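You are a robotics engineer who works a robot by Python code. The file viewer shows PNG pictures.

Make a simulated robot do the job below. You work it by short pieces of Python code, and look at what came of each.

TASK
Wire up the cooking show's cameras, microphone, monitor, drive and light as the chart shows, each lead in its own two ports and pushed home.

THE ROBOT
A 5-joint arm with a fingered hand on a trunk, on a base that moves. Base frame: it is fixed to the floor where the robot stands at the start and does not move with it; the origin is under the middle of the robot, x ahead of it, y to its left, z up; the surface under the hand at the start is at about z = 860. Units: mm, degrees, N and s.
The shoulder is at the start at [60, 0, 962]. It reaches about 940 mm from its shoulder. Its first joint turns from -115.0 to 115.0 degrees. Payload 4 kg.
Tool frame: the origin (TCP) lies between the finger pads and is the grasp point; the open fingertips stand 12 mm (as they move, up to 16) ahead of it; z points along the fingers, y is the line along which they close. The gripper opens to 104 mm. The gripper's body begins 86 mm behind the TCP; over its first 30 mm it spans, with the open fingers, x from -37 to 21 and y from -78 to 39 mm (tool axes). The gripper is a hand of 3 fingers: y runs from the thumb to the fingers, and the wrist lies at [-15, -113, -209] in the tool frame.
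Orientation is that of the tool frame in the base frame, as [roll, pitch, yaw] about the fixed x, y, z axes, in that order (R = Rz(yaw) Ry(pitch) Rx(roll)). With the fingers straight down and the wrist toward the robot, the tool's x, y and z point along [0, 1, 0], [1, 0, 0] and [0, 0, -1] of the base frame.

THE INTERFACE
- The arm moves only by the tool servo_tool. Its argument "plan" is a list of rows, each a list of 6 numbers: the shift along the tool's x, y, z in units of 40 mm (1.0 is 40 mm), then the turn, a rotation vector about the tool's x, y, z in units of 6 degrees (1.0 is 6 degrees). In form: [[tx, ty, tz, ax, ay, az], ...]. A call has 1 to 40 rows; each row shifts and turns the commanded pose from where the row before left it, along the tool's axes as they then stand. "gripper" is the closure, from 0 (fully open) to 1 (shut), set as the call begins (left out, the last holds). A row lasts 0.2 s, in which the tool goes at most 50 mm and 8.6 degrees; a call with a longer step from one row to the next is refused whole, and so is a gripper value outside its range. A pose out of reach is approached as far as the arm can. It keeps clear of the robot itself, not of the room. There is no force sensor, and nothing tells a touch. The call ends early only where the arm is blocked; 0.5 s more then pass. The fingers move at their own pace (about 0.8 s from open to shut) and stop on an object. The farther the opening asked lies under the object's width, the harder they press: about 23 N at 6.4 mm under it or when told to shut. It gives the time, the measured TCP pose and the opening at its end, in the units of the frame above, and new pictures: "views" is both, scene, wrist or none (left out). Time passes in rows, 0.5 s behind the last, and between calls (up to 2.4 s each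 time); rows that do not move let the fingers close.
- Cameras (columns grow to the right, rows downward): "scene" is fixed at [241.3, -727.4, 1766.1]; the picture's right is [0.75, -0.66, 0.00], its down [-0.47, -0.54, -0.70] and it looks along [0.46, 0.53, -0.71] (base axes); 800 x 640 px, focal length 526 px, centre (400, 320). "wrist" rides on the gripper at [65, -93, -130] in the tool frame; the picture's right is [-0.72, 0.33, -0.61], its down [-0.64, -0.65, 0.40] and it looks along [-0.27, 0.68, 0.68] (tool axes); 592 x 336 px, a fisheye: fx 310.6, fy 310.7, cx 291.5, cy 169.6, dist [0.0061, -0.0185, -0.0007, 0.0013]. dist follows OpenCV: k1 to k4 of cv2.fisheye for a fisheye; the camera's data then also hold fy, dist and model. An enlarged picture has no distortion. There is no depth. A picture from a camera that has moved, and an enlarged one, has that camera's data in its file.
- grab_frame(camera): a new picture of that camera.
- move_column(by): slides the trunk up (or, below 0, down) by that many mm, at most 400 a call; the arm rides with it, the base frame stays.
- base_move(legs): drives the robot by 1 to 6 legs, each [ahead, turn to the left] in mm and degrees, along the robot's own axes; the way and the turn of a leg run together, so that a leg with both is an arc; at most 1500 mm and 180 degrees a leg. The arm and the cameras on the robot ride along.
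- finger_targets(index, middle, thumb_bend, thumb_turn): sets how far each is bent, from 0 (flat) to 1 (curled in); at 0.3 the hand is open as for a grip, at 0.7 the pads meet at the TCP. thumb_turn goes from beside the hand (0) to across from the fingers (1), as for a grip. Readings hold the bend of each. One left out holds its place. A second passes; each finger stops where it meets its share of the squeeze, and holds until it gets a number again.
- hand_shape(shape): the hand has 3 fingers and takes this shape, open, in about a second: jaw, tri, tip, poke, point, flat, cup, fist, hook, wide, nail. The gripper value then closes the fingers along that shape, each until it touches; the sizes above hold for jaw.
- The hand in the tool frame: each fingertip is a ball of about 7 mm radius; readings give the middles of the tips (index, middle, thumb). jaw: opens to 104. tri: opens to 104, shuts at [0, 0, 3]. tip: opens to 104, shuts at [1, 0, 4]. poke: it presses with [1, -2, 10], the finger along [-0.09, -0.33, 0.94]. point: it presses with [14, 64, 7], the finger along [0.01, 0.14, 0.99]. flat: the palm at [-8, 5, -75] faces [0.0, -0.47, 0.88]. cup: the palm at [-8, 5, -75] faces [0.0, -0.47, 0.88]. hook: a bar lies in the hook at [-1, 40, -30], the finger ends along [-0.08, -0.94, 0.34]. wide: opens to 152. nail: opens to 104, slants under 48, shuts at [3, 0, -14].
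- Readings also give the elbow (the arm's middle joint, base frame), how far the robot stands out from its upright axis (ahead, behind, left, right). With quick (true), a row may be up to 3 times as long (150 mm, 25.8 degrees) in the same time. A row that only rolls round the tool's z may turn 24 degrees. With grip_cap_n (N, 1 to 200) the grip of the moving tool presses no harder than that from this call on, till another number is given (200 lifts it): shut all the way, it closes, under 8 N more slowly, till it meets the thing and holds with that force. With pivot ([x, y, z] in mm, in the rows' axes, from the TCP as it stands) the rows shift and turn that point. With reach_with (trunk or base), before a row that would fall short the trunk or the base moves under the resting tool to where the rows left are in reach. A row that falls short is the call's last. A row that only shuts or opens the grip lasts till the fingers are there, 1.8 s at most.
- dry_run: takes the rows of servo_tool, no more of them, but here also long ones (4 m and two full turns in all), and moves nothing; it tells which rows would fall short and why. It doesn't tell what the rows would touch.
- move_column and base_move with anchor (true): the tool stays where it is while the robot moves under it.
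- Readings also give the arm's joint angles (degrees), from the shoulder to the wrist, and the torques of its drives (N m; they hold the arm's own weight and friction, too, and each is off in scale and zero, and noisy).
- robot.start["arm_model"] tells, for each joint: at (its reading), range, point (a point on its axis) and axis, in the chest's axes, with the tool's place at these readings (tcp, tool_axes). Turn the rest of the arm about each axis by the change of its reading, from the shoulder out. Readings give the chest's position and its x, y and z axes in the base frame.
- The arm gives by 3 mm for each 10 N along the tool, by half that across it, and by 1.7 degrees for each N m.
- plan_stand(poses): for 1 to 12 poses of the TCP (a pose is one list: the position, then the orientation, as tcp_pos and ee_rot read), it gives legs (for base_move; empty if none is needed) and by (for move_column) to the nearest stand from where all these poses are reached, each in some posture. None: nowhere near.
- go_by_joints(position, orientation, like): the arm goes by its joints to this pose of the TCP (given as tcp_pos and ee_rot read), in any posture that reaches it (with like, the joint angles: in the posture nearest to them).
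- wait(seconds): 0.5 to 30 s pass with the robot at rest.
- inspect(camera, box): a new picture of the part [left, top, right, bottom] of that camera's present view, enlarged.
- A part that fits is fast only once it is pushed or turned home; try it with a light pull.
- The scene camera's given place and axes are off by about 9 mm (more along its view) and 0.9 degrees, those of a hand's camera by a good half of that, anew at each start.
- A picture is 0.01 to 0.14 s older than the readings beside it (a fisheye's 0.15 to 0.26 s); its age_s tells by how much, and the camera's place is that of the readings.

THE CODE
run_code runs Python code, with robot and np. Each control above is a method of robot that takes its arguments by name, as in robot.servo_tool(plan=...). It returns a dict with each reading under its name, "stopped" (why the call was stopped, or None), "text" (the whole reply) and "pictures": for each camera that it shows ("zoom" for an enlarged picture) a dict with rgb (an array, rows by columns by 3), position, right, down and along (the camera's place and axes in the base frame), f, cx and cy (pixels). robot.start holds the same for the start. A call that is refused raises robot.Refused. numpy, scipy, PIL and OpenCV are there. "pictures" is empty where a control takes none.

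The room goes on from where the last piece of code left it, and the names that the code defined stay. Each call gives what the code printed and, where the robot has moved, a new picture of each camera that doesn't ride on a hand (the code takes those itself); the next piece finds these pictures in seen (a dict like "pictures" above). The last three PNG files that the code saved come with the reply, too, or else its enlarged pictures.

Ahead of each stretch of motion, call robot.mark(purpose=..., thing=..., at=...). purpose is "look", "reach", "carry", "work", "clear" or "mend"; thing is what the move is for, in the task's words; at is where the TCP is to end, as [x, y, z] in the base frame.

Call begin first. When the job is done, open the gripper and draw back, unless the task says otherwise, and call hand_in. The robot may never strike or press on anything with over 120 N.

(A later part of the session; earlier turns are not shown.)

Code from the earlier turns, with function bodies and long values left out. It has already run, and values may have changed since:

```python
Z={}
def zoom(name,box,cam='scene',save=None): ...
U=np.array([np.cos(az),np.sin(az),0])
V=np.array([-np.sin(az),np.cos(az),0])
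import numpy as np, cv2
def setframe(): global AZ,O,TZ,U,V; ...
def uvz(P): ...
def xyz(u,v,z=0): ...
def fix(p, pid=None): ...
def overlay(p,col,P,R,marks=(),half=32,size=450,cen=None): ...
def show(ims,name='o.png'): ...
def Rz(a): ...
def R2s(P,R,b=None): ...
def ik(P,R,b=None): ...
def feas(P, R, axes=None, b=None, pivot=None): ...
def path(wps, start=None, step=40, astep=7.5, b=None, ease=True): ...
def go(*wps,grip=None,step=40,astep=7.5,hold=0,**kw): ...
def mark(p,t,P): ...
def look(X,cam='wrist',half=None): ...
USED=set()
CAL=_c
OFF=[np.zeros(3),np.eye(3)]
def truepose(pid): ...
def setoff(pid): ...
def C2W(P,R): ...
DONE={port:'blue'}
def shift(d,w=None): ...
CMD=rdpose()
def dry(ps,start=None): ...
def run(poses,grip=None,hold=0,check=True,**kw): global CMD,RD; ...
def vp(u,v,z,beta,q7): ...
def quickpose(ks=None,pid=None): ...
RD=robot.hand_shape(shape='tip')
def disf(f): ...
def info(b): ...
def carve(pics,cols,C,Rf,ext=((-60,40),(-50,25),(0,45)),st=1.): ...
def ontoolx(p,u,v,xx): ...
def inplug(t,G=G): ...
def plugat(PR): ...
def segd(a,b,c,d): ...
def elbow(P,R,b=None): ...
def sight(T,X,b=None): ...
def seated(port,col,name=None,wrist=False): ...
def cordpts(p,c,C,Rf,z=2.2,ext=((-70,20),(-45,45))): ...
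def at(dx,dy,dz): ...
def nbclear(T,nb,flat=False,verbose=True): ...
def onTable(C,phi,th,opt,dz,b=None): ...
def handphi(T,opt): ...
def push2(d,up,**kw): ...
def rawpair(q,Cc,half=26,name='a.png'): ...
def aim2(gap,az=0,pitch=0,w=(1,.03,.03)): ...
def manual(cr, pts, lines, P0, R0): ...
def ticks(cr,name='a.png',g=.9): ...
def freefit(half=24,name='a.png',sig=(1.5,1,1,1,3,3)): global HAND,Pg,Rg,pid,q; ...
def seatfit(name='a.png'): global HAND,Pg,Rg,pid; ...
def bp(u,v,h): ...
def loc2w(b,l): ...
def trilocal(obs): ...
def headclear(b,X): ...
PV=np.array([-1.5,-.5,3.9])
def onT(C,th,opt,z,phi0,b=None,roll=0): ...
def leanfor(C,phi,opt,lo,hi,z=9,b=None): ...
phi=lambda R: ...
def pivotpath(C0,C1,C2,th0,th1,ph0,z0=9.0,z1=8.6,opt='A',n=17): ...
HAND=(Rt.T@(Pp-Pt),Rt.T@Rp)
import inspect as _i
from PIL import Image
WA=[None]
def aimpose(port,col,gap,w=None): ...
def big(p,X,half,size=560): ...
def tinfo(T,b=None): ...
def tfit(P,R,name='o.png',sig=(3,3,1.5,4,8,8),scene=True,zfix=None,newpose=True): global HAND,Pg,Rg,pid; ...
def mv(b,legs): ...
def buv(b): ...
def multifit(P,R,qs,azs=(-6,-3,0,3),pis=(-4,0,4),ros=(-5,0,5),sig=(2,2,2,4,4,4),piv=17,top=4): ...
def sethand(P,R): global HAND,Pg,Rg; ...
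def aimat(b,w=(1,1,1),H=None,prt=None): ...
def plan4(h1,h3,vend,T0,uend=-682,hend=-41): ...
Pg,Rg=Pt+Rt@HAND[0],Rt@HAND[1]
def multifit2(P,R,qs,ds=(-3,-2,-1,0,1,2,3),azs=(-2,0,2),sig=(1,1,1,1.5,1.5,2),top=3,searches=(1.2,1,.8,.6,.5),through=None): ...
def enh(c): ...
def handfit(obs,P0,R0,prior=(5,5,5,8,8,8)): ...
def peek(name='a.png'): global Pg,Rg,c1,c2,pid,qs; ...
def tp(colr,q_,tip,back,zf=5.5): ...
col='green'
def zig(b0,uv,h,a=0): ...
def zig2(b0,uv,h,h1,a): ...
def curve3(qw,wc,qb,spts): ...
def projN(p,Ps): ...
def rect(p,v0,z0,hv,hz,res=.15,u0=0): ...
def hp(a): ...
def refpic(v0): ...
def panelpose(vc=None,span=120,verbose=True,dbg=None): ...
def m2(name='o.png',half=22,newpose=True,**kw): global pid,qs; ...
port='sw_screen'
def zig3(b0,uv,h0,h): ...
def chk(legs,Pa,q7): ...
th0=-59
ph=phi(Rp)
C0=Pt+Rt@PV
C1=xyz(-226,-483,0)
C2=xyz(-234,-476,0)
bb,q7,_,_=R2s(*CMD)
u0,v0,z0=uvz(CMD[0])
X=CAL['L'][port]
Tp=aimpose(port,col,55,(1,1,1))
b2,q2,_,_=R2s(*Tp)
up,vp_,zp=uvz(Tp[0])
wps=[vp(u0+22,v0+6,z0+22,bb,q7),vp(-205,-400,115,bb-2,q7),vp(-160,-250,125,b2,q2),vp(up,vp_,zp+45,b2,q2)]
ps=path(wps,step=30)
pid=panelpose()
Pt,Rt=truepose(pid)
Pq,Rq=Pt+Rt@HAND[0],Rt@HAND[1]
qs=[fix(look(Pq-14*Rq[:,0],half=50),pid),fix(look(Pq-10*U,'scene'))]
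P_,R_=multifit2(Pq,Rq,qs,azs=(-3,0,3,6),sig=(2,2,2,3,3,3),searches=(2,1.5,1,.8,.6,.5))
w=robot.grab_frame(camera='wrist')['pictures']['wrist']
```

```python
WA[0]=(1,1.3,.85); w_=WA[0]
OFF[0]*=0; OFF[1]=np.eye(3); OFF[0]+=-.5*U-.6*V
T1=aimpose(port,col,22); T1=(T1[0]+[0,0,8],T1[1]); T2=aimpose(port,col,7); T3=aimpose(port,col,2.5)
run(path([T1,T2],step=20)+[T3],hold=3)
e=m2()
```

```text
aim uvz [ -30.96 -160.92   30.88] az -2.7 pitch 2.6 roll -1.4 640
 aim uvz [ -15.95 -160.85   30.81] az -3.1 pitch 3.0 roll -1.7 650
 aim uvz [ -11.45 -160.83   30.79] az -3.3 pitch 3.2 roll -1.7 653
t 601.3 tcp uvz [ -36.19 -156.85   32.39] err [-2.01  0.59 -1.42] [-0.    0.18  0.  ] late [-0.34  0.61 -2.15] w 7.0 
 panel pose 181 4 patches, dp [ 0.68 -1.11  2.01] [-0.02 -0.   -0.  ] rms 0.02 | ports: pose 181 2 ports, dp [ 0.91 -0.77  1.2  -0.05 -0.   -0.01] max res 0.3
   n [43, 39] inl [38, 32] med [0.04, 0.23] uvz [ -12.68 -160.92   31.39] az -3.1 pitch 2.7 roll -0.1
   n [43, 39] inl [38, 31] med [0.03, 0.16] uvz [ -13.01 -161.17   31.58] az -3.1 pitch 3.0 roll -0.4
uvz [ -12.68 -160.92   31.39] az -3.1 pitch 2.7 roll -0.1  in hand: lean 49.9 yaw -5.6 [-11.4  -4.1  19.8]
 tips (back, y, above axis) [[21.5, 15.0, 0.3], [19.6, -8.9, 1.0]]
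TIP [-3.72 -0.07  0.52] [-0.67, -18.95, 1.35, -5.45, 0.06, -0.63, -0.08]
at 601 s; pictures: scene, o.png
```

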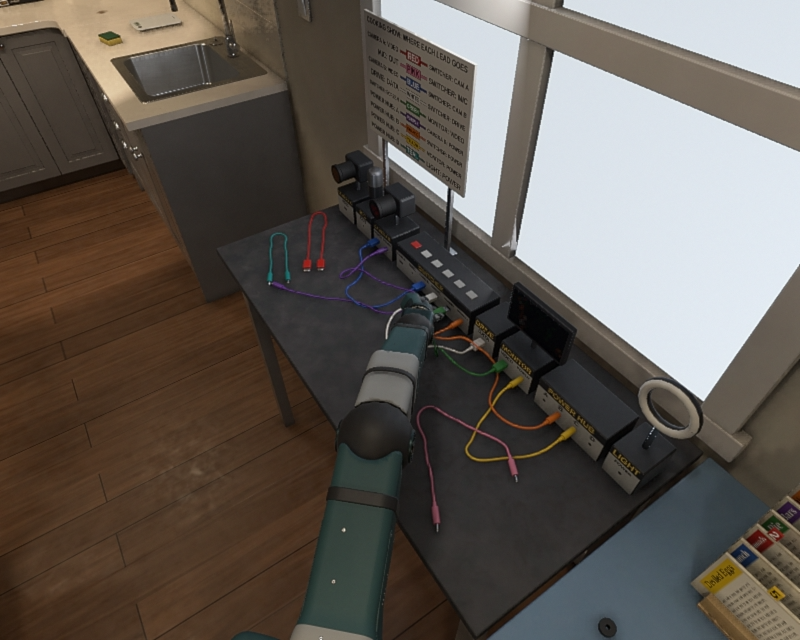

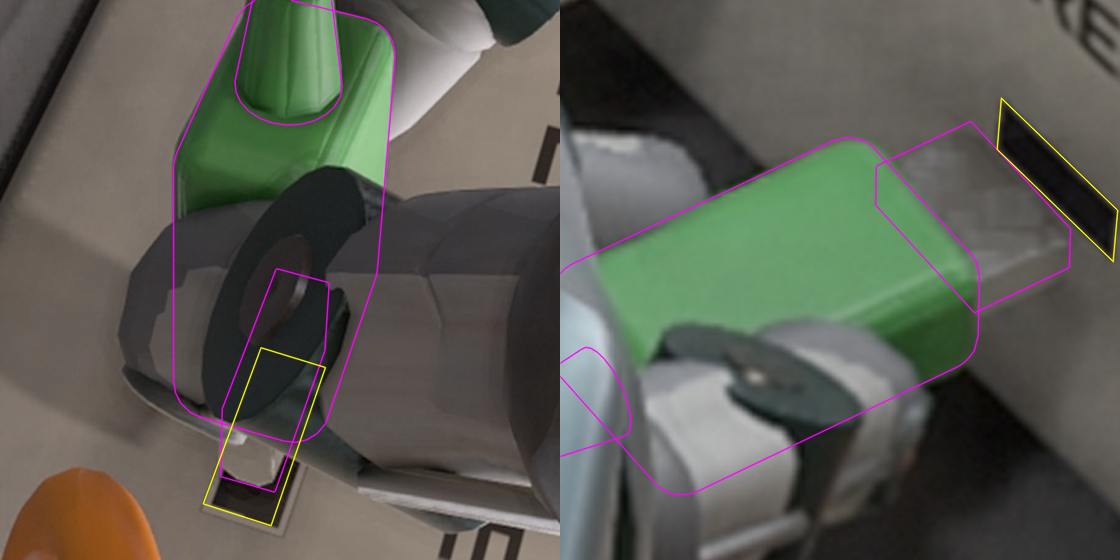

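```python
src=_i.getsource(panelpose).replace('xyz(0,v0,z0)','xyz(UT,v0,z0)').replace('xyz(0,v0+dv,z0+dz)','xyz(UT,v0+dv,z0+dz)').replace('rect(wq,v0,z0,10,9)','rect(wq,v0,z0,10,9,u0=UT)').replace('rect(rq,v0,z0,10,9)','rect(rq,v0,z0,10,9,u0=UT)')
UT=.42; exec(src); PANELSRC=src
mark('work','green lead, push plug into switcher SCREEN',X-20*U)
run(path([shift(3.0*U,w_)],step=1.6,ease=False),hold=3); e=m2()
```

```text
t 602.4 tcp uvz [ -32.94 -158.82   32.49] err [-1.76 -1.42 -1.28] [-0.02  0.22 -0.05] late [ 1.18 -0.6  -0.95] w 7.0 
 panel pose 182 6 patches, dp [0.02 1.03 0.79] [-0.01 -0.   -0.01] rms 0.03 | ports: pose 182 2 ports, dp [-0.25  0.35  0.73 -0.04 -0.    0.  ] max res 0.2
   n [43, 39] inl [39, 34] med [0.03, 0.14] uvz [ -10.   -160.98   30.42] az -4.0 pitch 3.1 roll -0.0
   n [43, 39] inl [39, 33] med [0.04, 0.1] uvz [ -10.11 -160.89   30.39] az -3.5 pitch 2.9 roll -0.1
uvz [ -10.   -160.98   30.42] az -4.0 pitch 3.1 roll -0.0  in hand: lean 49.5 yaw -6.3 [-11.6  -4.3  19.8]
 tips (back, y, above axis) [[21.8, 15.2, 0.3], [19.6, -8.7, 1.1]]
TIP [-1.05 -0.26 -0.39] [-0.33, -19.54, 1.29, -5.07, 0.05, -0.63, -0.08]
at 602 s; pictures: scene, o.png
```

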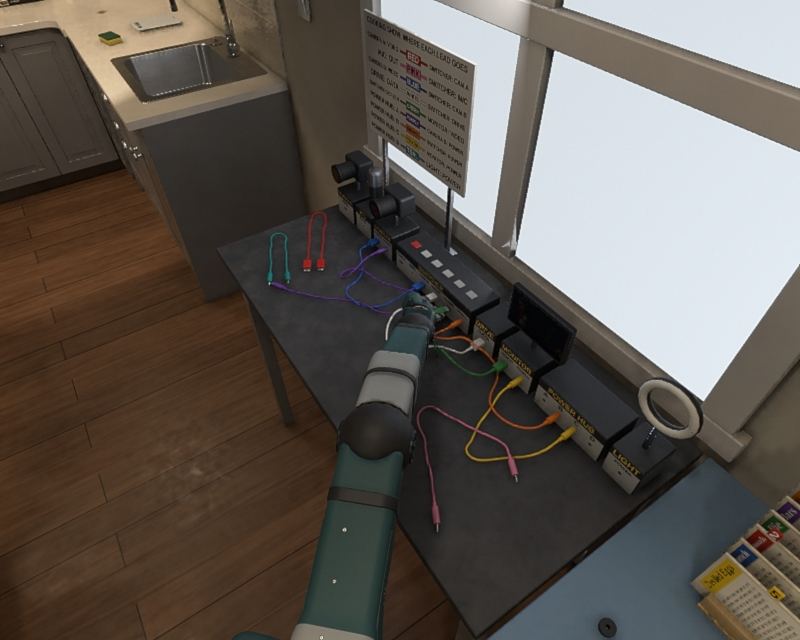

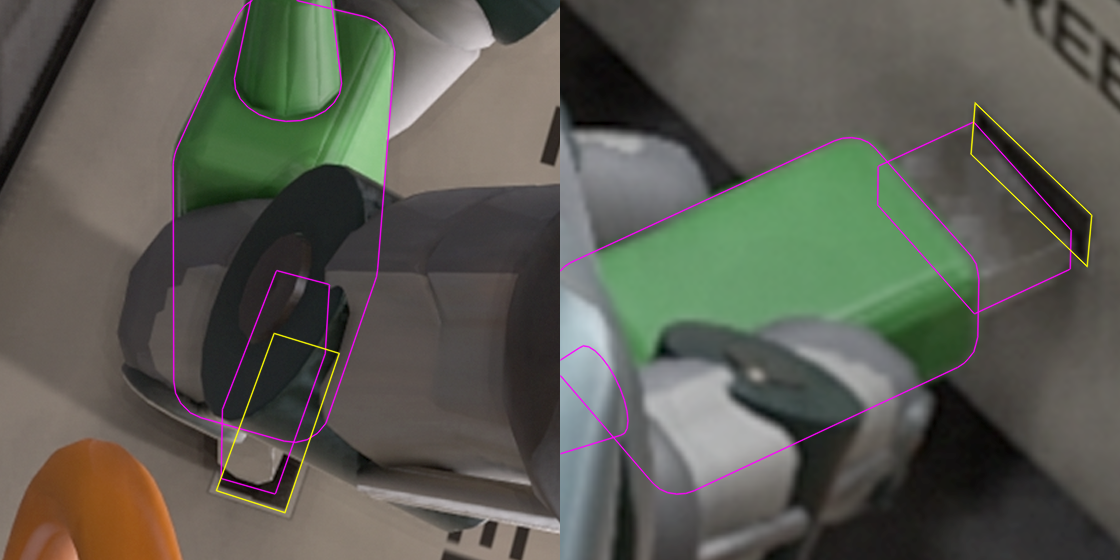

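```python
T1=shift(1.2*U+.2*V+[0,0,.3],w_); T2=shift(6*U-.8*V+[0,0,.5],w_)
run([T1]+path([T2],start=T1,step=1.3,ease=False),hold=1,check=False); e=m2(sig=(2,1,1,1.5,2,2))
```

```text
t 604.0 tcp uvz [ -28.84 -157.81   35.12] err [-3.67  0.3   0.94] [ 0.12  0.21 -0.01] late [-0.23  1.39  0.78] w 7.0 
 panel pose 183 4 patches, dp [ 0.71 -0.76 -0.35] [ 0.05 -0.01 -0.02] rms 0.03 | ports: pose 183 2 ports, dp [ 0.75 -0.65 -0.45  0.04 -0.   -0.05] max res 0.1
   n [44, 38] inl [44, 31] med [0.09, 0.12] uvz [  -5.5  -160.35   31.  ] az -2.6 pitch 1.2 roll -3.2
   n [44, 38] inl [44, 31] med [0.11, 0.11] uvz [  -5.5  -160.18   30.86] az -2.0 pitch 0.8 roll -2.9
uvz [  -5.5  -160.35   31.  ] az -2.6 pitch 1.2 roll -3.2  in hand: lean 51.6 yaw -4.8 [-10.6  -2.8  20.2]
 tips (back, y, above axis) [[21.0, 13.7, 0.6], [20.5, -9.4, 0.9]]
TIP [ 3.47  0.58 -0.1 ] [4.09, -19.27, 1.22, -5.95, 0.08, -0.8, -0.22]
at 604 s; pictures: scene, o.png
```

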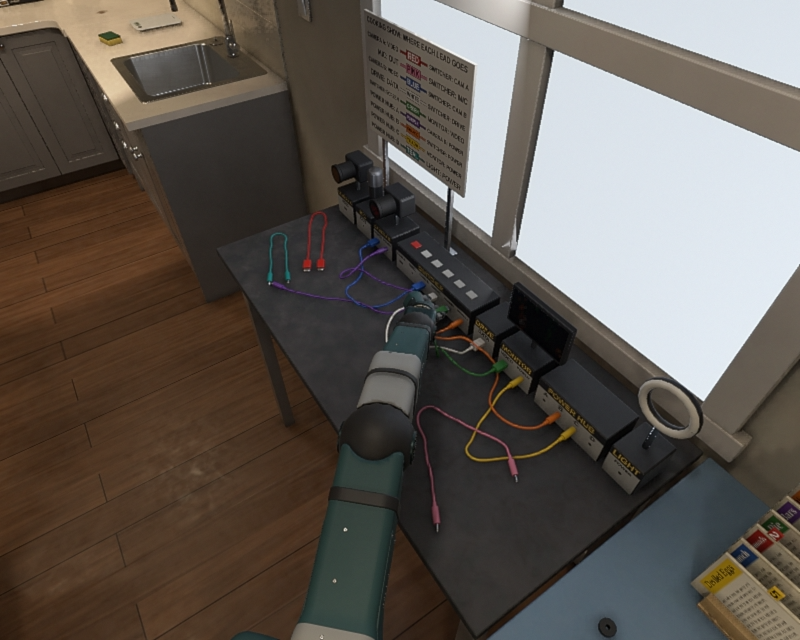

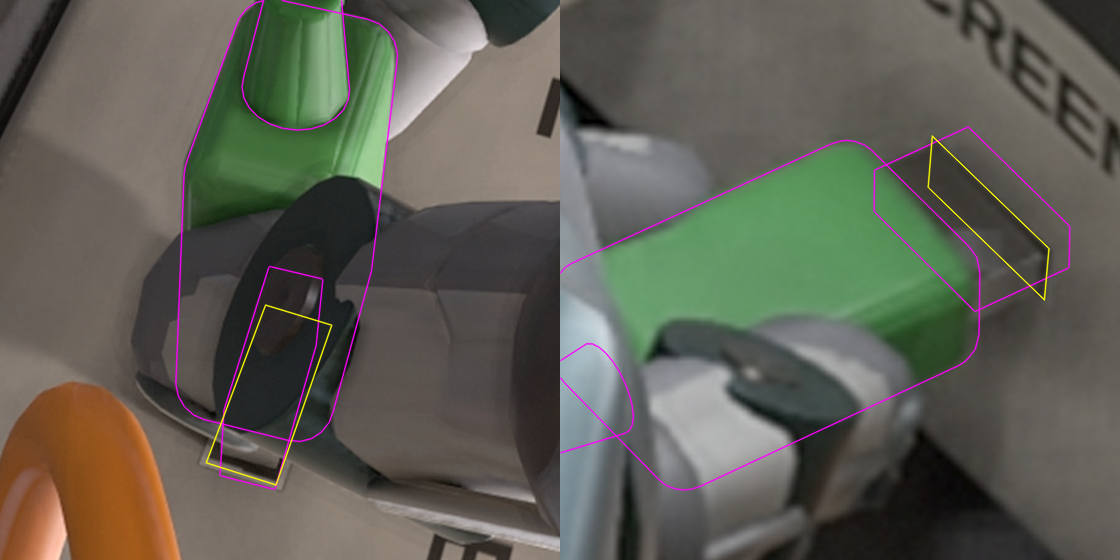

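```python
T1=shift(1.5*U-1.2*V+[0,0,.1],w_); T2=shift(11*U-3.4*V+[0,0,.3],w_)
run([T1]+path([T2],start=T1,step=2.0,ease=False),hold=1,check=False); e=m2(sig=(2,1,1,1.5,2,2),azs=(-3,0,3))
```

```text
t 605.7 tcp uvz [ -22.91 -159.85   35.84] err [-8.73  1.47  1.52] [0.17 0.35 0.11] late [ 0.12  0.14 -0.1 ] w 7.0 
 panel pose 184 3 patches, dp [-0.45  0.48 -0.53] [-0.05  0.01  0.01] rms 0.03 | ports: pose 184 2 ports, dp [-0.37  0.05 -0.52 -0.06  0.01  0.08] max res 0.1
   n [31, 33] inl [30, 24] med [0.03, 0.15] uvz [  -4.83 -160.61   31.15] az -1.5 pitch 2.0 roll -1.8
   n [32, 31] inl [29, 24] med [0.03, 0.12] uvz [  -5.1  -160.5    31.13] az -0.4 pitch 1.7 roll -2.0
uvz [  -4.83 -160.61   31.15] az -1.5 pitch 2.0 roll -1.8  in hand: lean 51.2 yaw -3.4 [-7.8 -2.  17.3]
 tips (back, y, above axis) [[16.1, 14.3, 0.5], [19.1, -8.2, 0.7]]
TIP [4.14 0.49 0.18] [19.59, -20.09, 1.24, -6.49, 0.05, -1.34, -0.5]
at 606 s; pictures: scene, o.png
```

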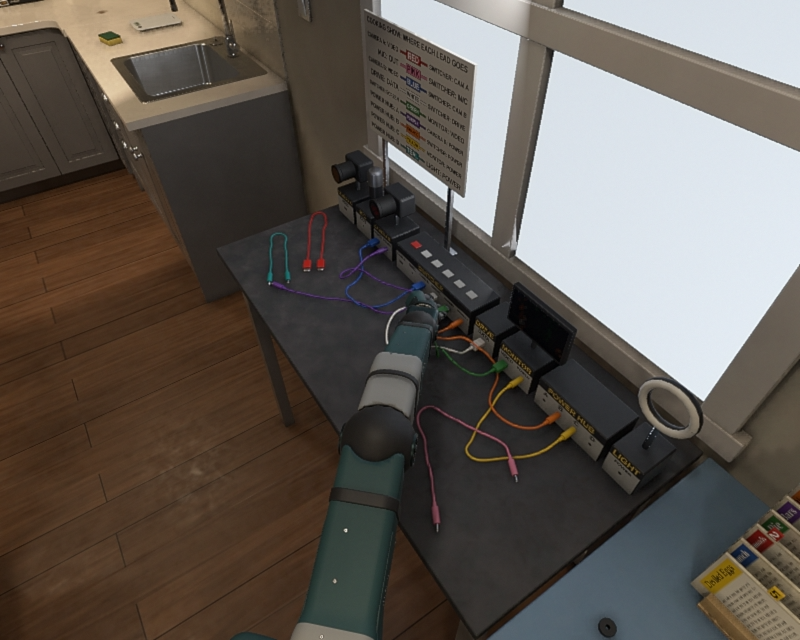

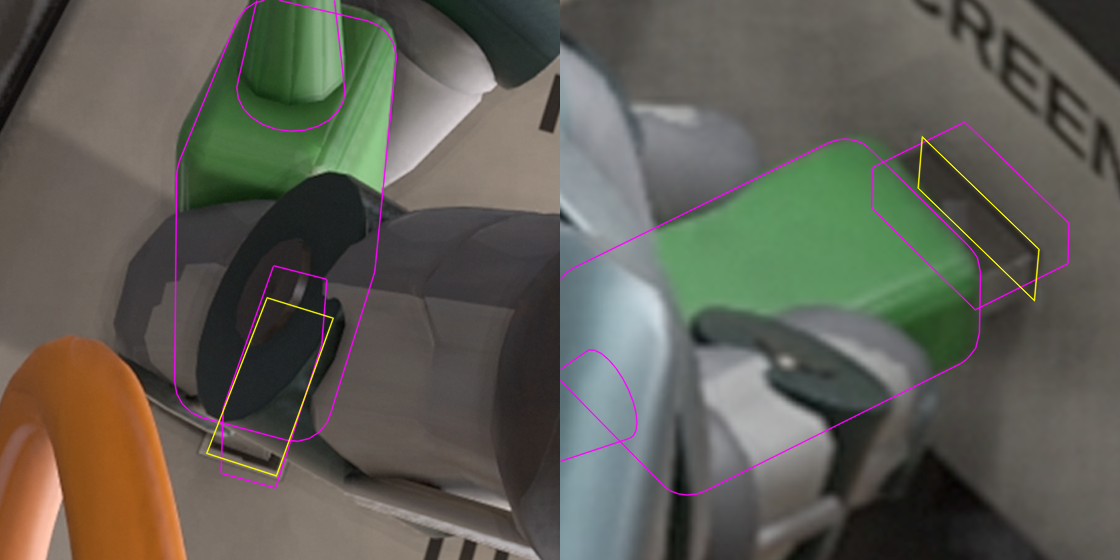

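```python
T1=shift(-2.5*U-.8*V,w_); T2=shift(-3.8*U-2.2*V,w_)
run([T1,T2],hold=2,check=False); e=m2(sig=(2,1,1,1.5,2,2),azs=(-6,-3,0,3))
```

```text
t 606.6 tcp uvz [ -24.16 -161.23   35.35] err [-6.17  2.28  1.05] [0.26 0.22 0.21] late [-0.17 -0.18 -1.18] w 6.8 
 panel pose 185 3 patches, dp [ 0.54  0.21 -0.06] [-0.    0.   -0.01] rms 0.02 | ports: pose 185 2 ports, dp [ 0.36 -0.34 -0.04 -0.01  0.   -0.  ] max res 0.1
   n [44, 33] inl [39, 21] med [0.04, 0.2] uvz [  -4.5  -161.03   31.24] az -3.8 pitch 1.6 roll -0.6
   n [44, 33] inl [39, 21] med [0.04, 0.2] uvz [  -4.37 -161.01   31.2 ] az -4.1 pitch 1.5 roll -0.5
uvz [  -4.5  -161.03   31.24] az -3.8 pitch 1.6 roll -0.6  in hand: lean 51.6 yaw -5.8 [-8.2 -0.8 17.7]
 tips (back, y, above axis) [[16.7, 13.6, 1.7], [18.6, -7.8, -0.1]]
TIP [ 4.46 -0.29  0.2 ] [14.69, -19.21, 1.18, -5.59, 0.06, -0.82, -0.34]
at 607 s; pictures: scene, o.png
```

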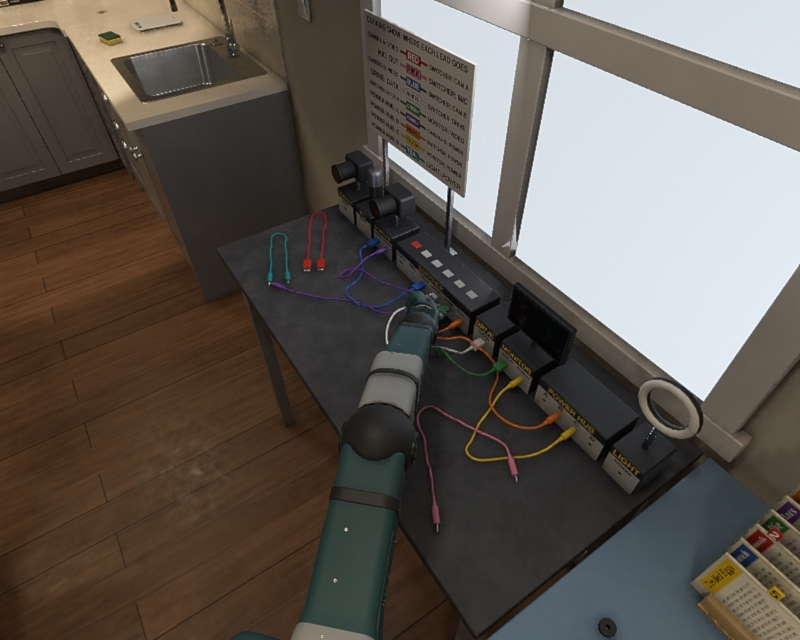

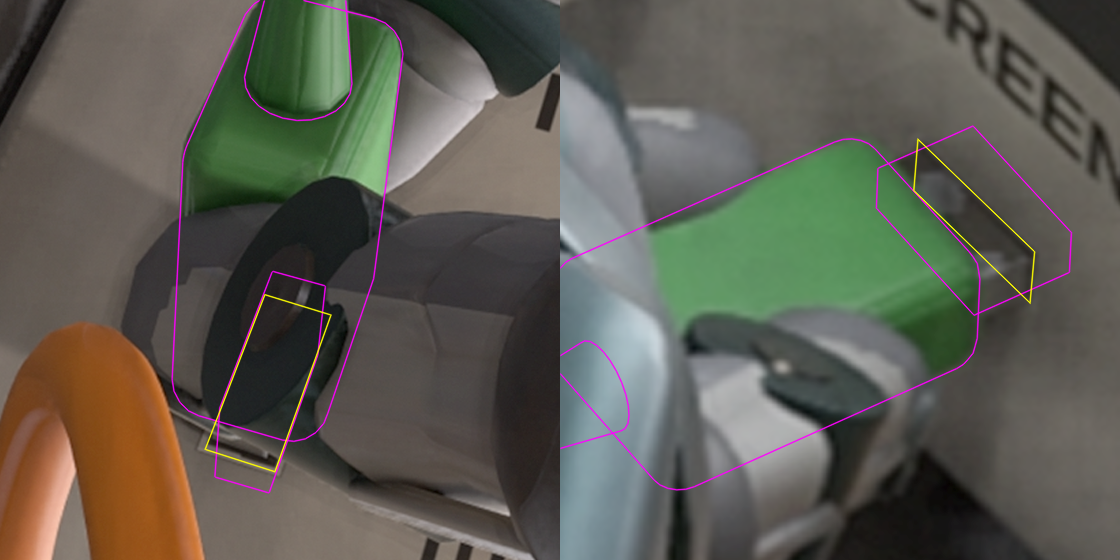

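```python
T1=shift(2*U-.9*V,w_); T2=shift(6.2*U-1.9*V,w_)
run([T1]+path([T2],start=T1,step=2.1,ease=False),hold=1,check=False); e=m2(sig=(2,1,1,1.5,2,2),azs=(-3,0,3))
```

```text
t 607.7 tcp uvz [ -22.97 -161.04   35.37] err [-11.17   4.28   1.14] [0.24 0.45 0.44] late [-0.58 -0.84 -0.37] w 6.8 
 panel pose 186 4 patches, dp [0.58 0.11 0.35] [ 0.02 -0.   -0.01] rms 0.03 | ports: pose 186 2 ports, dp [ 0.48 -0.34  0.44 -0.01 -0.   -0.02] max res 0.1
   n [44, 31] inl [44, 18] med [0.03, 0.28] uvz [  -3.89 -160.89   31.2 ] az -4.5 pitch 0.5 roll 0.1
   n [44, 31] inl [43, 18] med [0.04, 0.27] uvz [  -3.95 -160.92   31.24] az -4.4 pitch 0.6 roll 0.1
uvz [  -3.89 -160.89   31.2 ] az -4.5 pitch 0.5 roll 0.1  in hand: lean 52.7 yaw -6.5 [-7.4 -0.8 17.5]
 tips (back, y, above axis) [[16.3, 13.6, 1.9], [17.8, -7.8, 0.0]]
TIP [ 5.06 -0.26 -0.01] [21.2, -19.89, 1.44, -6.63, 0.07, -1.21, -0.5]
at 608 s; pictures: scene, o.png
```

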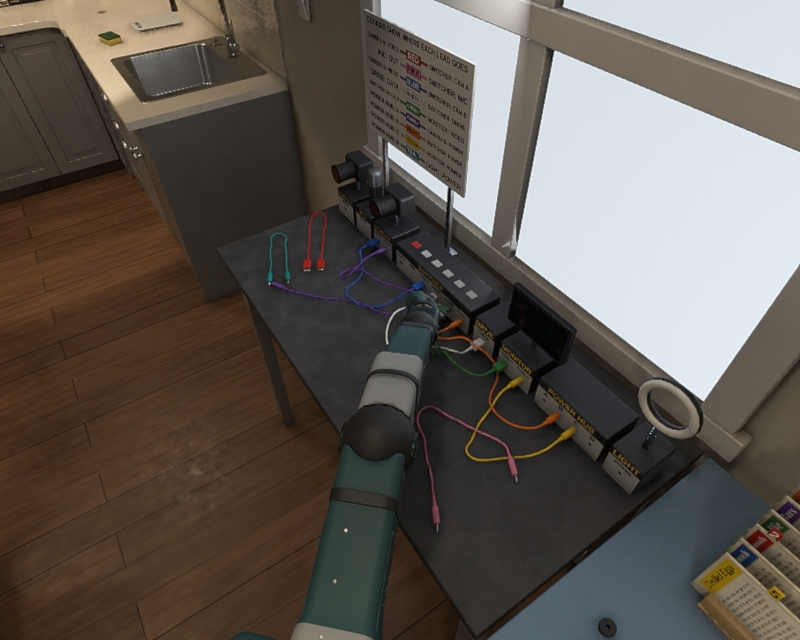

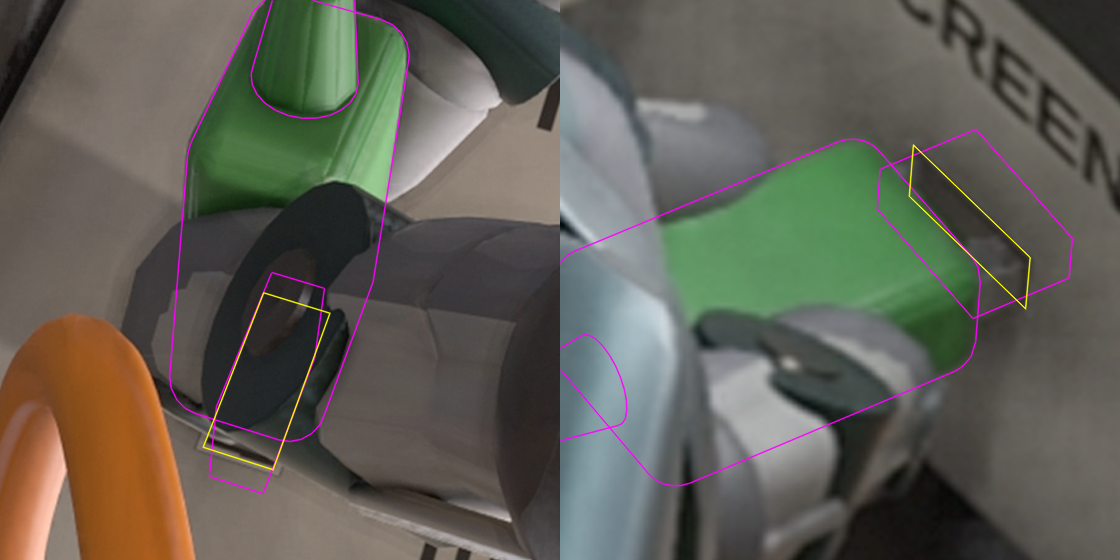

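```python
T2=shift(-1.0*U-2.8*V,w_)
run(path([T2],step=1.1,ease=False),hold=1,check=False); e=m2(sig=(2,1,1,1.5,2,2),azs=(-3,0,3))
```

```text
t 608.6 tcp uvz [ -22.84 -162.59   35.82] err [-10.04   5.51   1.61] [-0.07  0.21  0.73] late [-0.15  0.99 -0.72] w 6.9 
 panel pose 187 4 patches, dp [ 1.36 -0.22 -0.02] [ 0.03 -0.   -0.02] rms 0.03 | ports: pose 187 2 ports, dp [ 1.1  -0.69  0.1  -0.   -0.   -0.1 ] max res 0.1
   n [46, 30] inl [41, 17] med [0.05, 0.28] uvz [  -4.21 -161.05   31.31] az -1.7 pitch 0.2 roll -0.4
   n [46, 30] inl [41, 17] med [0.05, 0.28] uvz [  -4.06 -161.03   31.28] az -2.0 pitch 0.2 roll -0.2
uvz [  -4.21 -161.05   31.31] az -1.7 pitch 0.2 roll -0.4  in hand: lean 53.3 yaw -3.9 [-6.6  1.  16.6]
 tips (back, y, above axis) [[13.7, 14.1, 1.5], [16.9, -9.5, 0.7]]
TIP [4.76 0.03 0.06] [22.22, -19.08, 1.17, -5.4, 0.08, -0.91, -0.47]
at 609 s; pictures: scene, o.png
```

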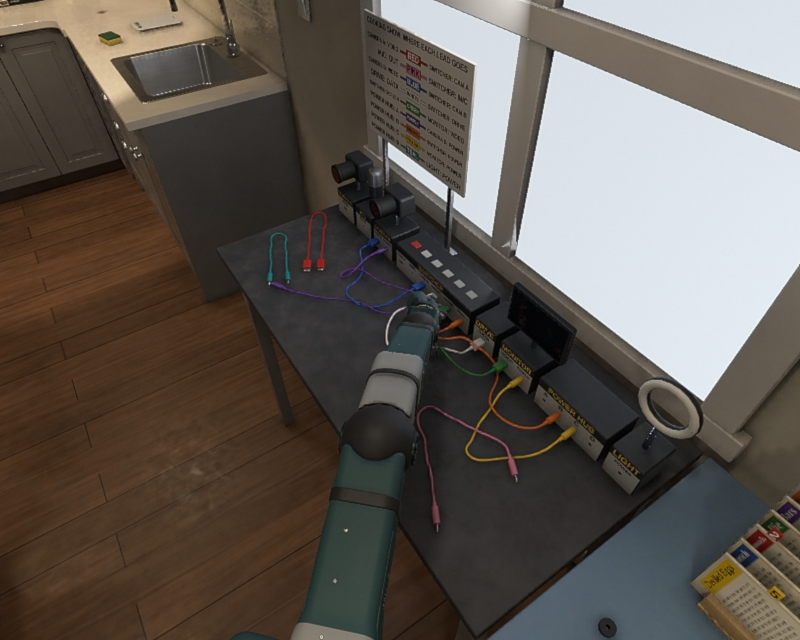

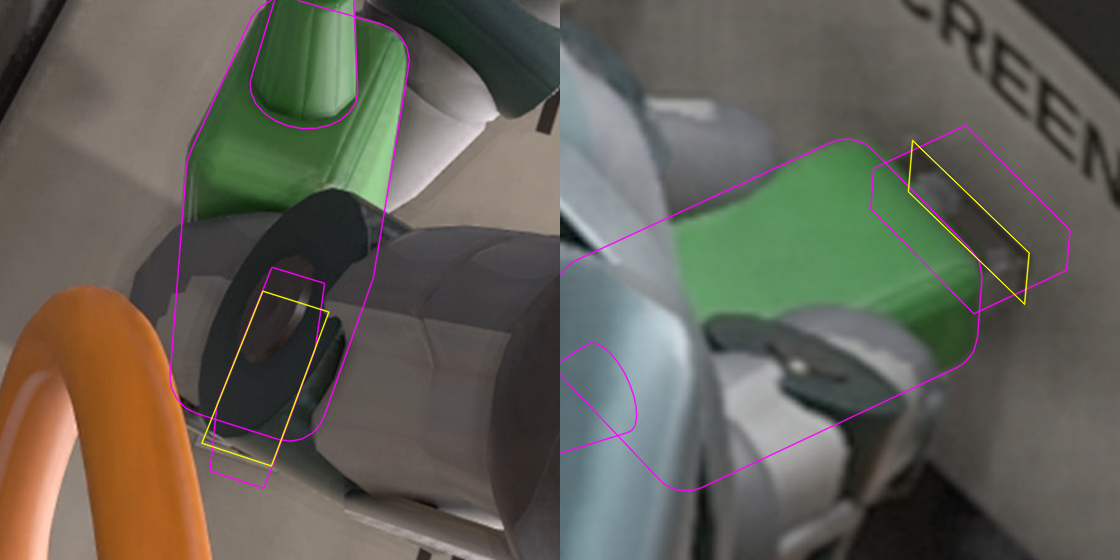

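```python
mark('mend','green lead, grip plug further back',CMD[0]-19*U)
run(path([shift(-10*U+6.0*V+[0,0,1.2],w_)],step=4,ease=False),hold=0,check=False)
run([CMD],grip=.745,hold=1)
pid=panelpose(); qs=[fix(look(X-18*U,half=50),pid),fix(look(X-10*U,'scene'))]
P_,R_=multifit2(X-4.2*U,Rz(AZ),qs,azs=(-4,-2,0,2),sig=(1.5,.5,.5,2,2,3),through=X); sethand(P_,R_)
show([overlay(q_,col,Pg,Rg,size=560,half=24) for q_ in qs],'o.png')
```

```text
t 609.5 tcp uvz [ -23.46 -163.36   35.08] err [-0.7  -1.1  -0.46] [0.24 0.05 0.13] late [-0.96  0.89 -1.45] w 6.6 
t 611.0 tcp uvz [ -22.87 -162.64   35.69] err [-0.12 -0.37  0.16] [ 0.29 -0.04  0.03] late [-0.53  1.29 -1.54] w 28.0 
 panel pose 188 5 patches, dp [ 0.91 -0.49  0.33] [ 0.03 -0.   -0.02] rms 0.03 | ports: pose 188 2 ports, dp [ 0.84 -0.64  0.2   0.03 -0.01 -0.05] max res 0.1
   n [80, 39] inl [70, 33] med [0.06, 0.12] uvz [  -3.7  -160.9    31.39] az -3.4 pitch -0.1 roll -0.9
   n [80, 39] inl [70, 33] med [0.06, 0.13] uvz [  -3.69 -160.88   31.38] az -3.4 pitch -0.1 roll -0.9
   n [80, 39] inl [69, 32] med [0.06, 0.12] uvz [  -3.7  -160.93   31.39] az -3.5 pitch -0.1 roll -0.9
uvz [  -3.7  -160.9    31.39] az -3.4 pitch -0.1 roll -0.9  in hand: lean 53.4 yaw -5.5 [-7.1  1.4 17.5]
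 tips (back, y, above axis) [[16.4, 19.2, 2.6], [13.8, -23.6, 2.6]]
at 611 s; pictures: scene, o.png
```

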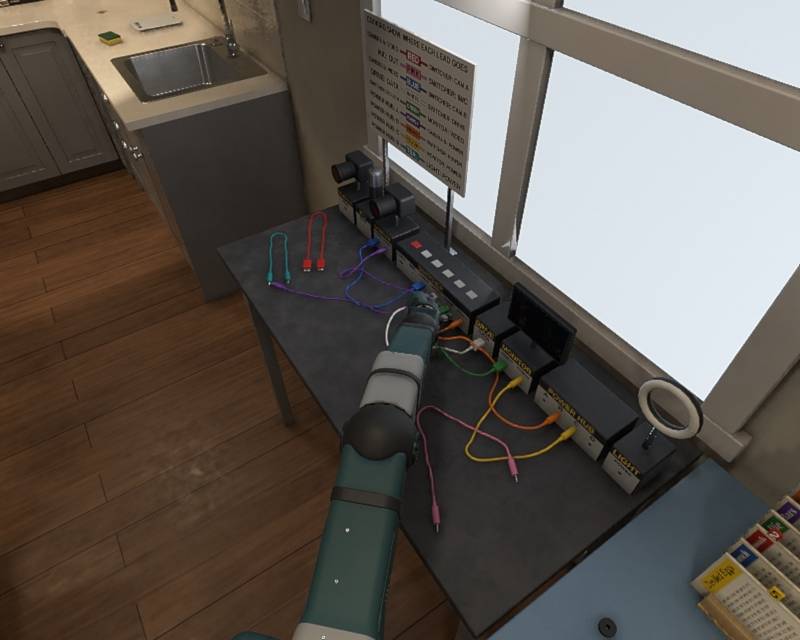

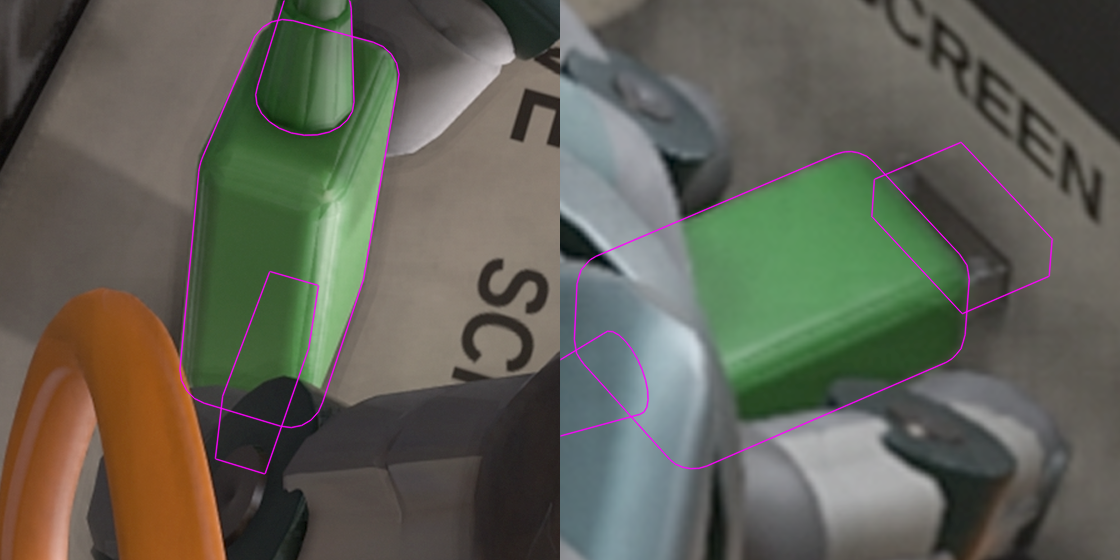

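```python
T=shift(-11.3*U+1.6*V-[0,0,1.7],w_); run(path([T],step=5),hold=1)
run([T],grip=1,hold=1)
e=m2(sig=(1.5,.5,.5,2,2,3),azs=(-2,0,2),ds=(0,)) if False else None
pid=panelpose(); qs=[fix(look(X-18*U,half=50),pid),fix(look(X-10*U,'scene'))]
P_,R_=multifit2(X-3.7*U,Rz(AZ),qs,azs=(-4,-2,0,2),ds=(-1,0,1),sig=(1.5,.5,.5,2,2,3),through=X); sethand(P_,R_); print(RD['joint torques'])
show([overlay(q_,col,Pg,Rg,size=560,half=24) for q_ in qs],'o.png')
```

```text
t 612.4 tcp uvz [ -34.24 -161.84   32.38] err [-0.24 -1.01 -1.59] [ 0.5   0.06 -0.28] late [ 1.67  0.58 -1.76] w 27.4 
t 613.7 tcp uvz [ -33.91 -161.92   32.3 ] err [ 0.09 -1.08 -1.67] [ 0.5   0.05 -0.29] late [ 1.71  0.46 -1.73] w 15.3 
 panel pose 189 3 patches, dp [ 0.16 -0.16  0.9 ] [-0.06  0.    0.01] rms 0.03 | ports: pose 189 2 ports, dp [ 0.18 -0.28  0.69 -0.07  0.    0.05] max res 0.2
   n [40, 57] inl [40, 54] med [0.07, 0.15] uvz [  -3.76 -161.21   31.3 ] az -0.4 pitch -0.8 roll -1.2
   n [40, 57] inl [40, 54] med [0.08, 0.16] uvz [  -3.77 -161.23   31.32] az -0.5 pitch -0.8 roll -1.2
   n [40, 57] inl [40, 53] med [0.08, 0.15] uvz [  -3.79 -161.29   31.34] az -0.6 pitch -0.8 roll -1.3
uvz [  -3.76 -161.21   31.3 ] az -0.4 pitch -0.8 roll -1.2  in hand: lean 53.7 yaw -2.7 [-16.6  -0.4  25.1]
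 tips (back, y, above axis) [[27.7, 14.4, -1.6], [27.3, -12.9, -0.0]]
[-1.01, -18.74, 1.26, -5.01, 0.06, -0.59, -0.07]
at 614 s; pictures: scene, o.png
```

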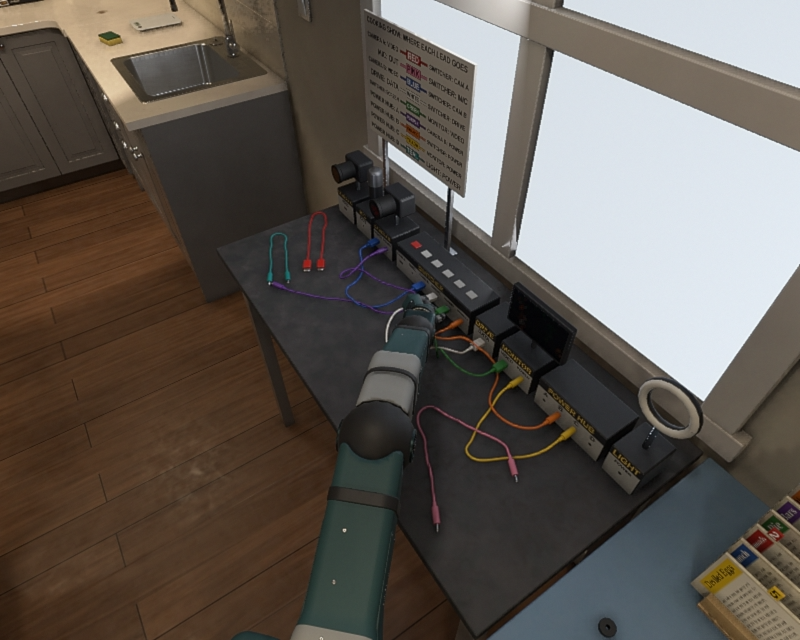

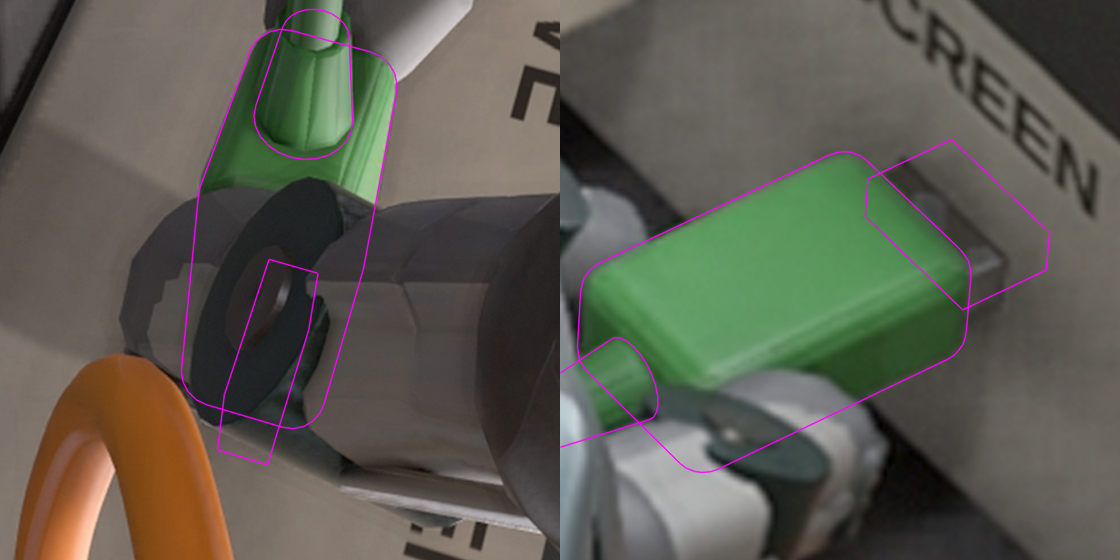

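```python
mark('work','green lead, press plug home in switcher SCREEN',CMD[0]+12*U)
T2=shift(12*U-2.8*V-[0,0,.2],w_)
run(path([T2],step=2.1,ease=False),hold=1,check=False); e=m2(sig=(2,1,1,1.5,2,2),azs=(-4,-1,2))
```

```text
t 615.3 tcp uvz [ -28.51 -162.71   33.87] err [-6.49  0.68  0.31] [0.21 0.13 0.22] late [-0.59 -0.27 -0.97] w 15.3 
 panel pose 190 4 patches, dp [-0.69  0.06  0.29] [-0.02  0.    0.02] rms 0.04 | ports: pose 190 2 ports, dp [-0.33  0.27  0.21 -0.03  0.    0.03] max res 0.1
   n [34, 54] inl [31, 48] med [0.04, 0.13] uvz [  -0.21 -161.41   31.22] az 0.9 pitch -0.0 roll -1.2
   n [33, 52] inl [32, 47] med [0.04, 0.09] uvz [  -0.42 -161.56   31.4 ] az 0.8 pitch 0.3 roll -1.5
uvz [  -0.21 -161.41   31.22] az 0.9 pitch -0.0 roll -1.2  in hand: lean 53.3 yaw -1.4 [-15.  -0.  25.]
 tips (back, y, above axis) [[27.9, 14.9, -1.0], [26.9, -13.2, -0.5]]
TIP [ 8.76  0.07 -0.07] [8.9, -19.46, 1.28, -6.32, 0.06, -1.09, -0.29]
at 615 s; pictures: scene, o.png
```

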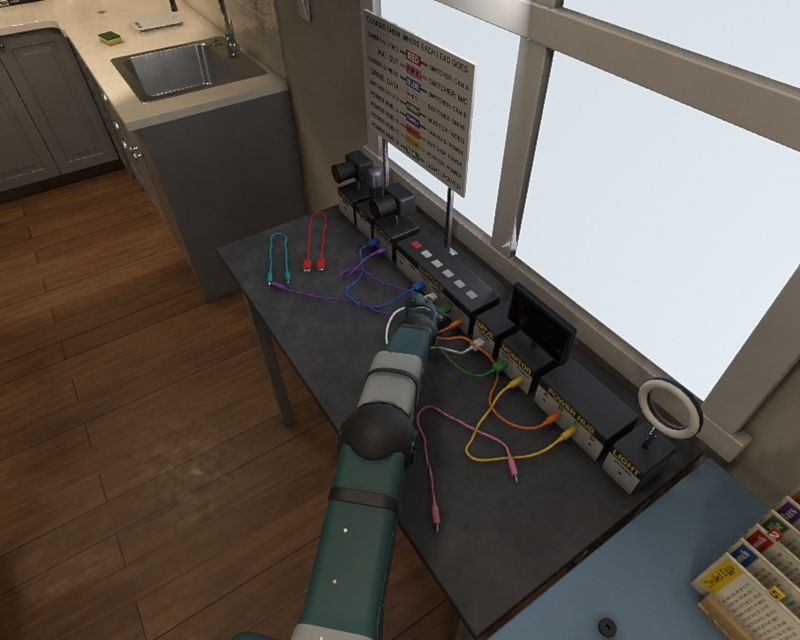

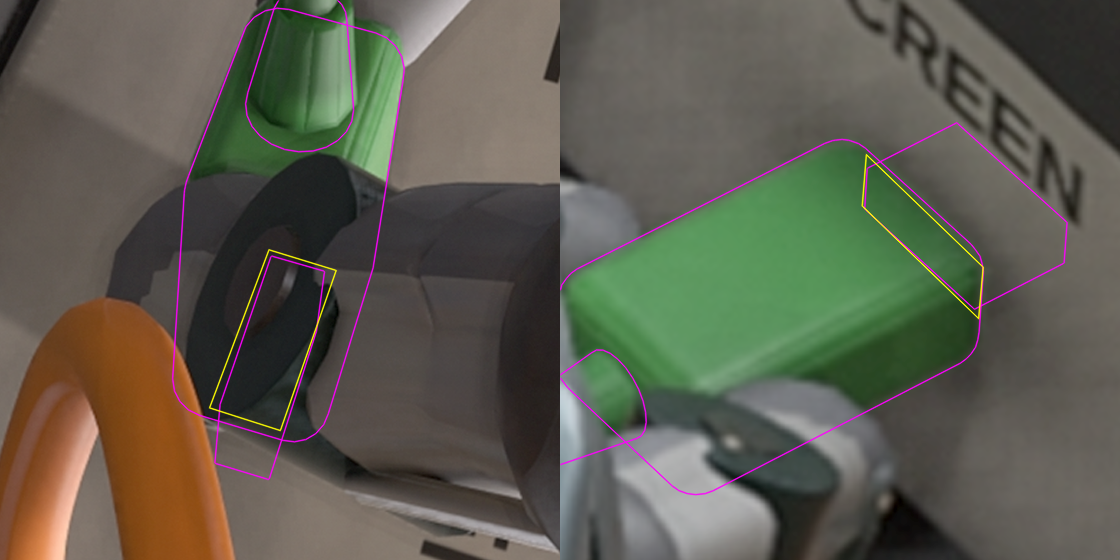

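```python
mark('work','green lead, light pull on plug in switcher SCREEN',CMD[0]-10*U)
go(shift(-10.5*U+2.5*V+[0,0,.8],w_),step=3.5,hold=1); print(RD['joint torques'],RD['gripper_width']); show(seated('sw_screen','green'),'a.png')
```

```text
t 616.6 tcp uvz [ -30.97 -161.89   33.23] err [ 1.53 -0.83 -1.28] [ 0.45  0.19 -0.18] late [ 0.37  0.66 -3.11] w 14.5 
[-7.96, -18.34, 1.34, -4.59, 0.06, -0.2, 0.08] 14.5
sw_screen green uvz [   0.41 -161.22   31.23] az 0.4 pitch -1.0 roll -0.9
at 617 s; pictures: scene, a.png
```

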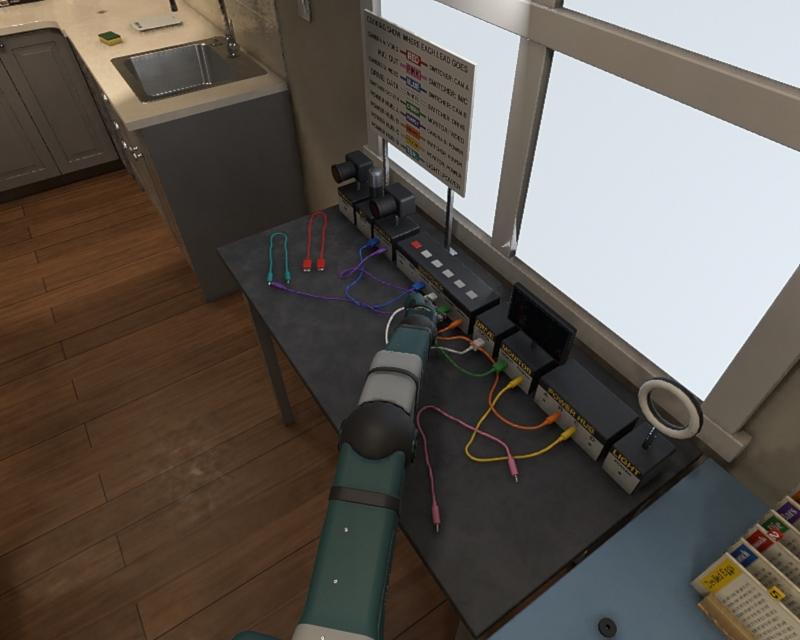

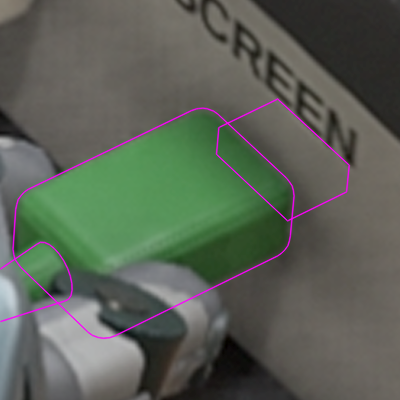

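```python
USED.add(port); DONE[port]=col; mark('clear','green lead, plug in switcher SCREEN',CMD[0]-150*U+[0,0,100])
run([shift(2.5*U,w_)],grip=.73,hold=1)
bb,q7,_,_=R2s(*CMD); u0,v0,z0=uvz(CMD[0])
OFF[0]*=0; OFF[1]=np.eye(3)
go(vp(u0-14,v0,z0+24,bb,q7),vp(u0-70,v0-15,z0+80,bb-6,q7*.8),vp(-235,-300,135,42,-5),step=32,hold=1,grip=.78)
pid=panelpose(vc=-220,span=150)
ims=[]
for p_,c_ in [('sw_camB','blue'),('sw_drive','white'),('sw_screen','green'),('drive_data','white'),('mon_video','green'),('camB_video','blue')]:
    try: ims+=seated(p_,c_,wrist=False)
    except Exception as ex: print(p_,ex)
show(ims[:3],'a.png'); show(ims[3:],'b.png')
w=robot.grab_frame(camera='wrist')['pictures']['wrist']; Image.fromarray(w['rgb']).resize((1184,672)).save('w.png')
```

```text
t 617.6 tcp uvz [ -33.96 -160.33   33.27] err [-3.96  0.73 -1.24] [ 0.4   0.09 -0.07] late [-1.6   0.85 -1.97] w 29.3 
t 620.4 tcp uvz [-236.3  -300.36  134.41] err [-1.3  -0.36 -0.59] [ 0.17  0.12 -0.14] late [-0.55  1.45 -0.12] w 22.6 
 panel pose 191 0 patches, dp [0. 0. 0.] [0. 0. 0.] rms 0.00 | ports: pose 191 0 ports, dp [0. 0. 0. 0. 0. 0.] max res 0.0
sw_camB blue uvz [ -0.18 -61.29  31.23] az -0.0 pitch -0.2 roll -1.0
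sw_drive white uvz [  -0.74 -111.31   31.4 ] az -1.4 pitch -1.0 roll -1.6
sw_screen green uvz [   0.08 -161.32   31.2 ] az -0.5 pitch -1.3 roll -1.2
drive_data white uvz [  -0.49 -286.56   31.17] az 2.1 pitch 0.1 roll -0.7
mon_video green uvz [  -0.44 -361.63   31.25] az 0.5 pitch 0.1 roll -0.1
camB_video blue uvz [  0.01 150.76  31.41] az 2.5 pitch 1.9 roll -1.1
at 620 s; pictures: scene, a.png, b.png, w.png
```

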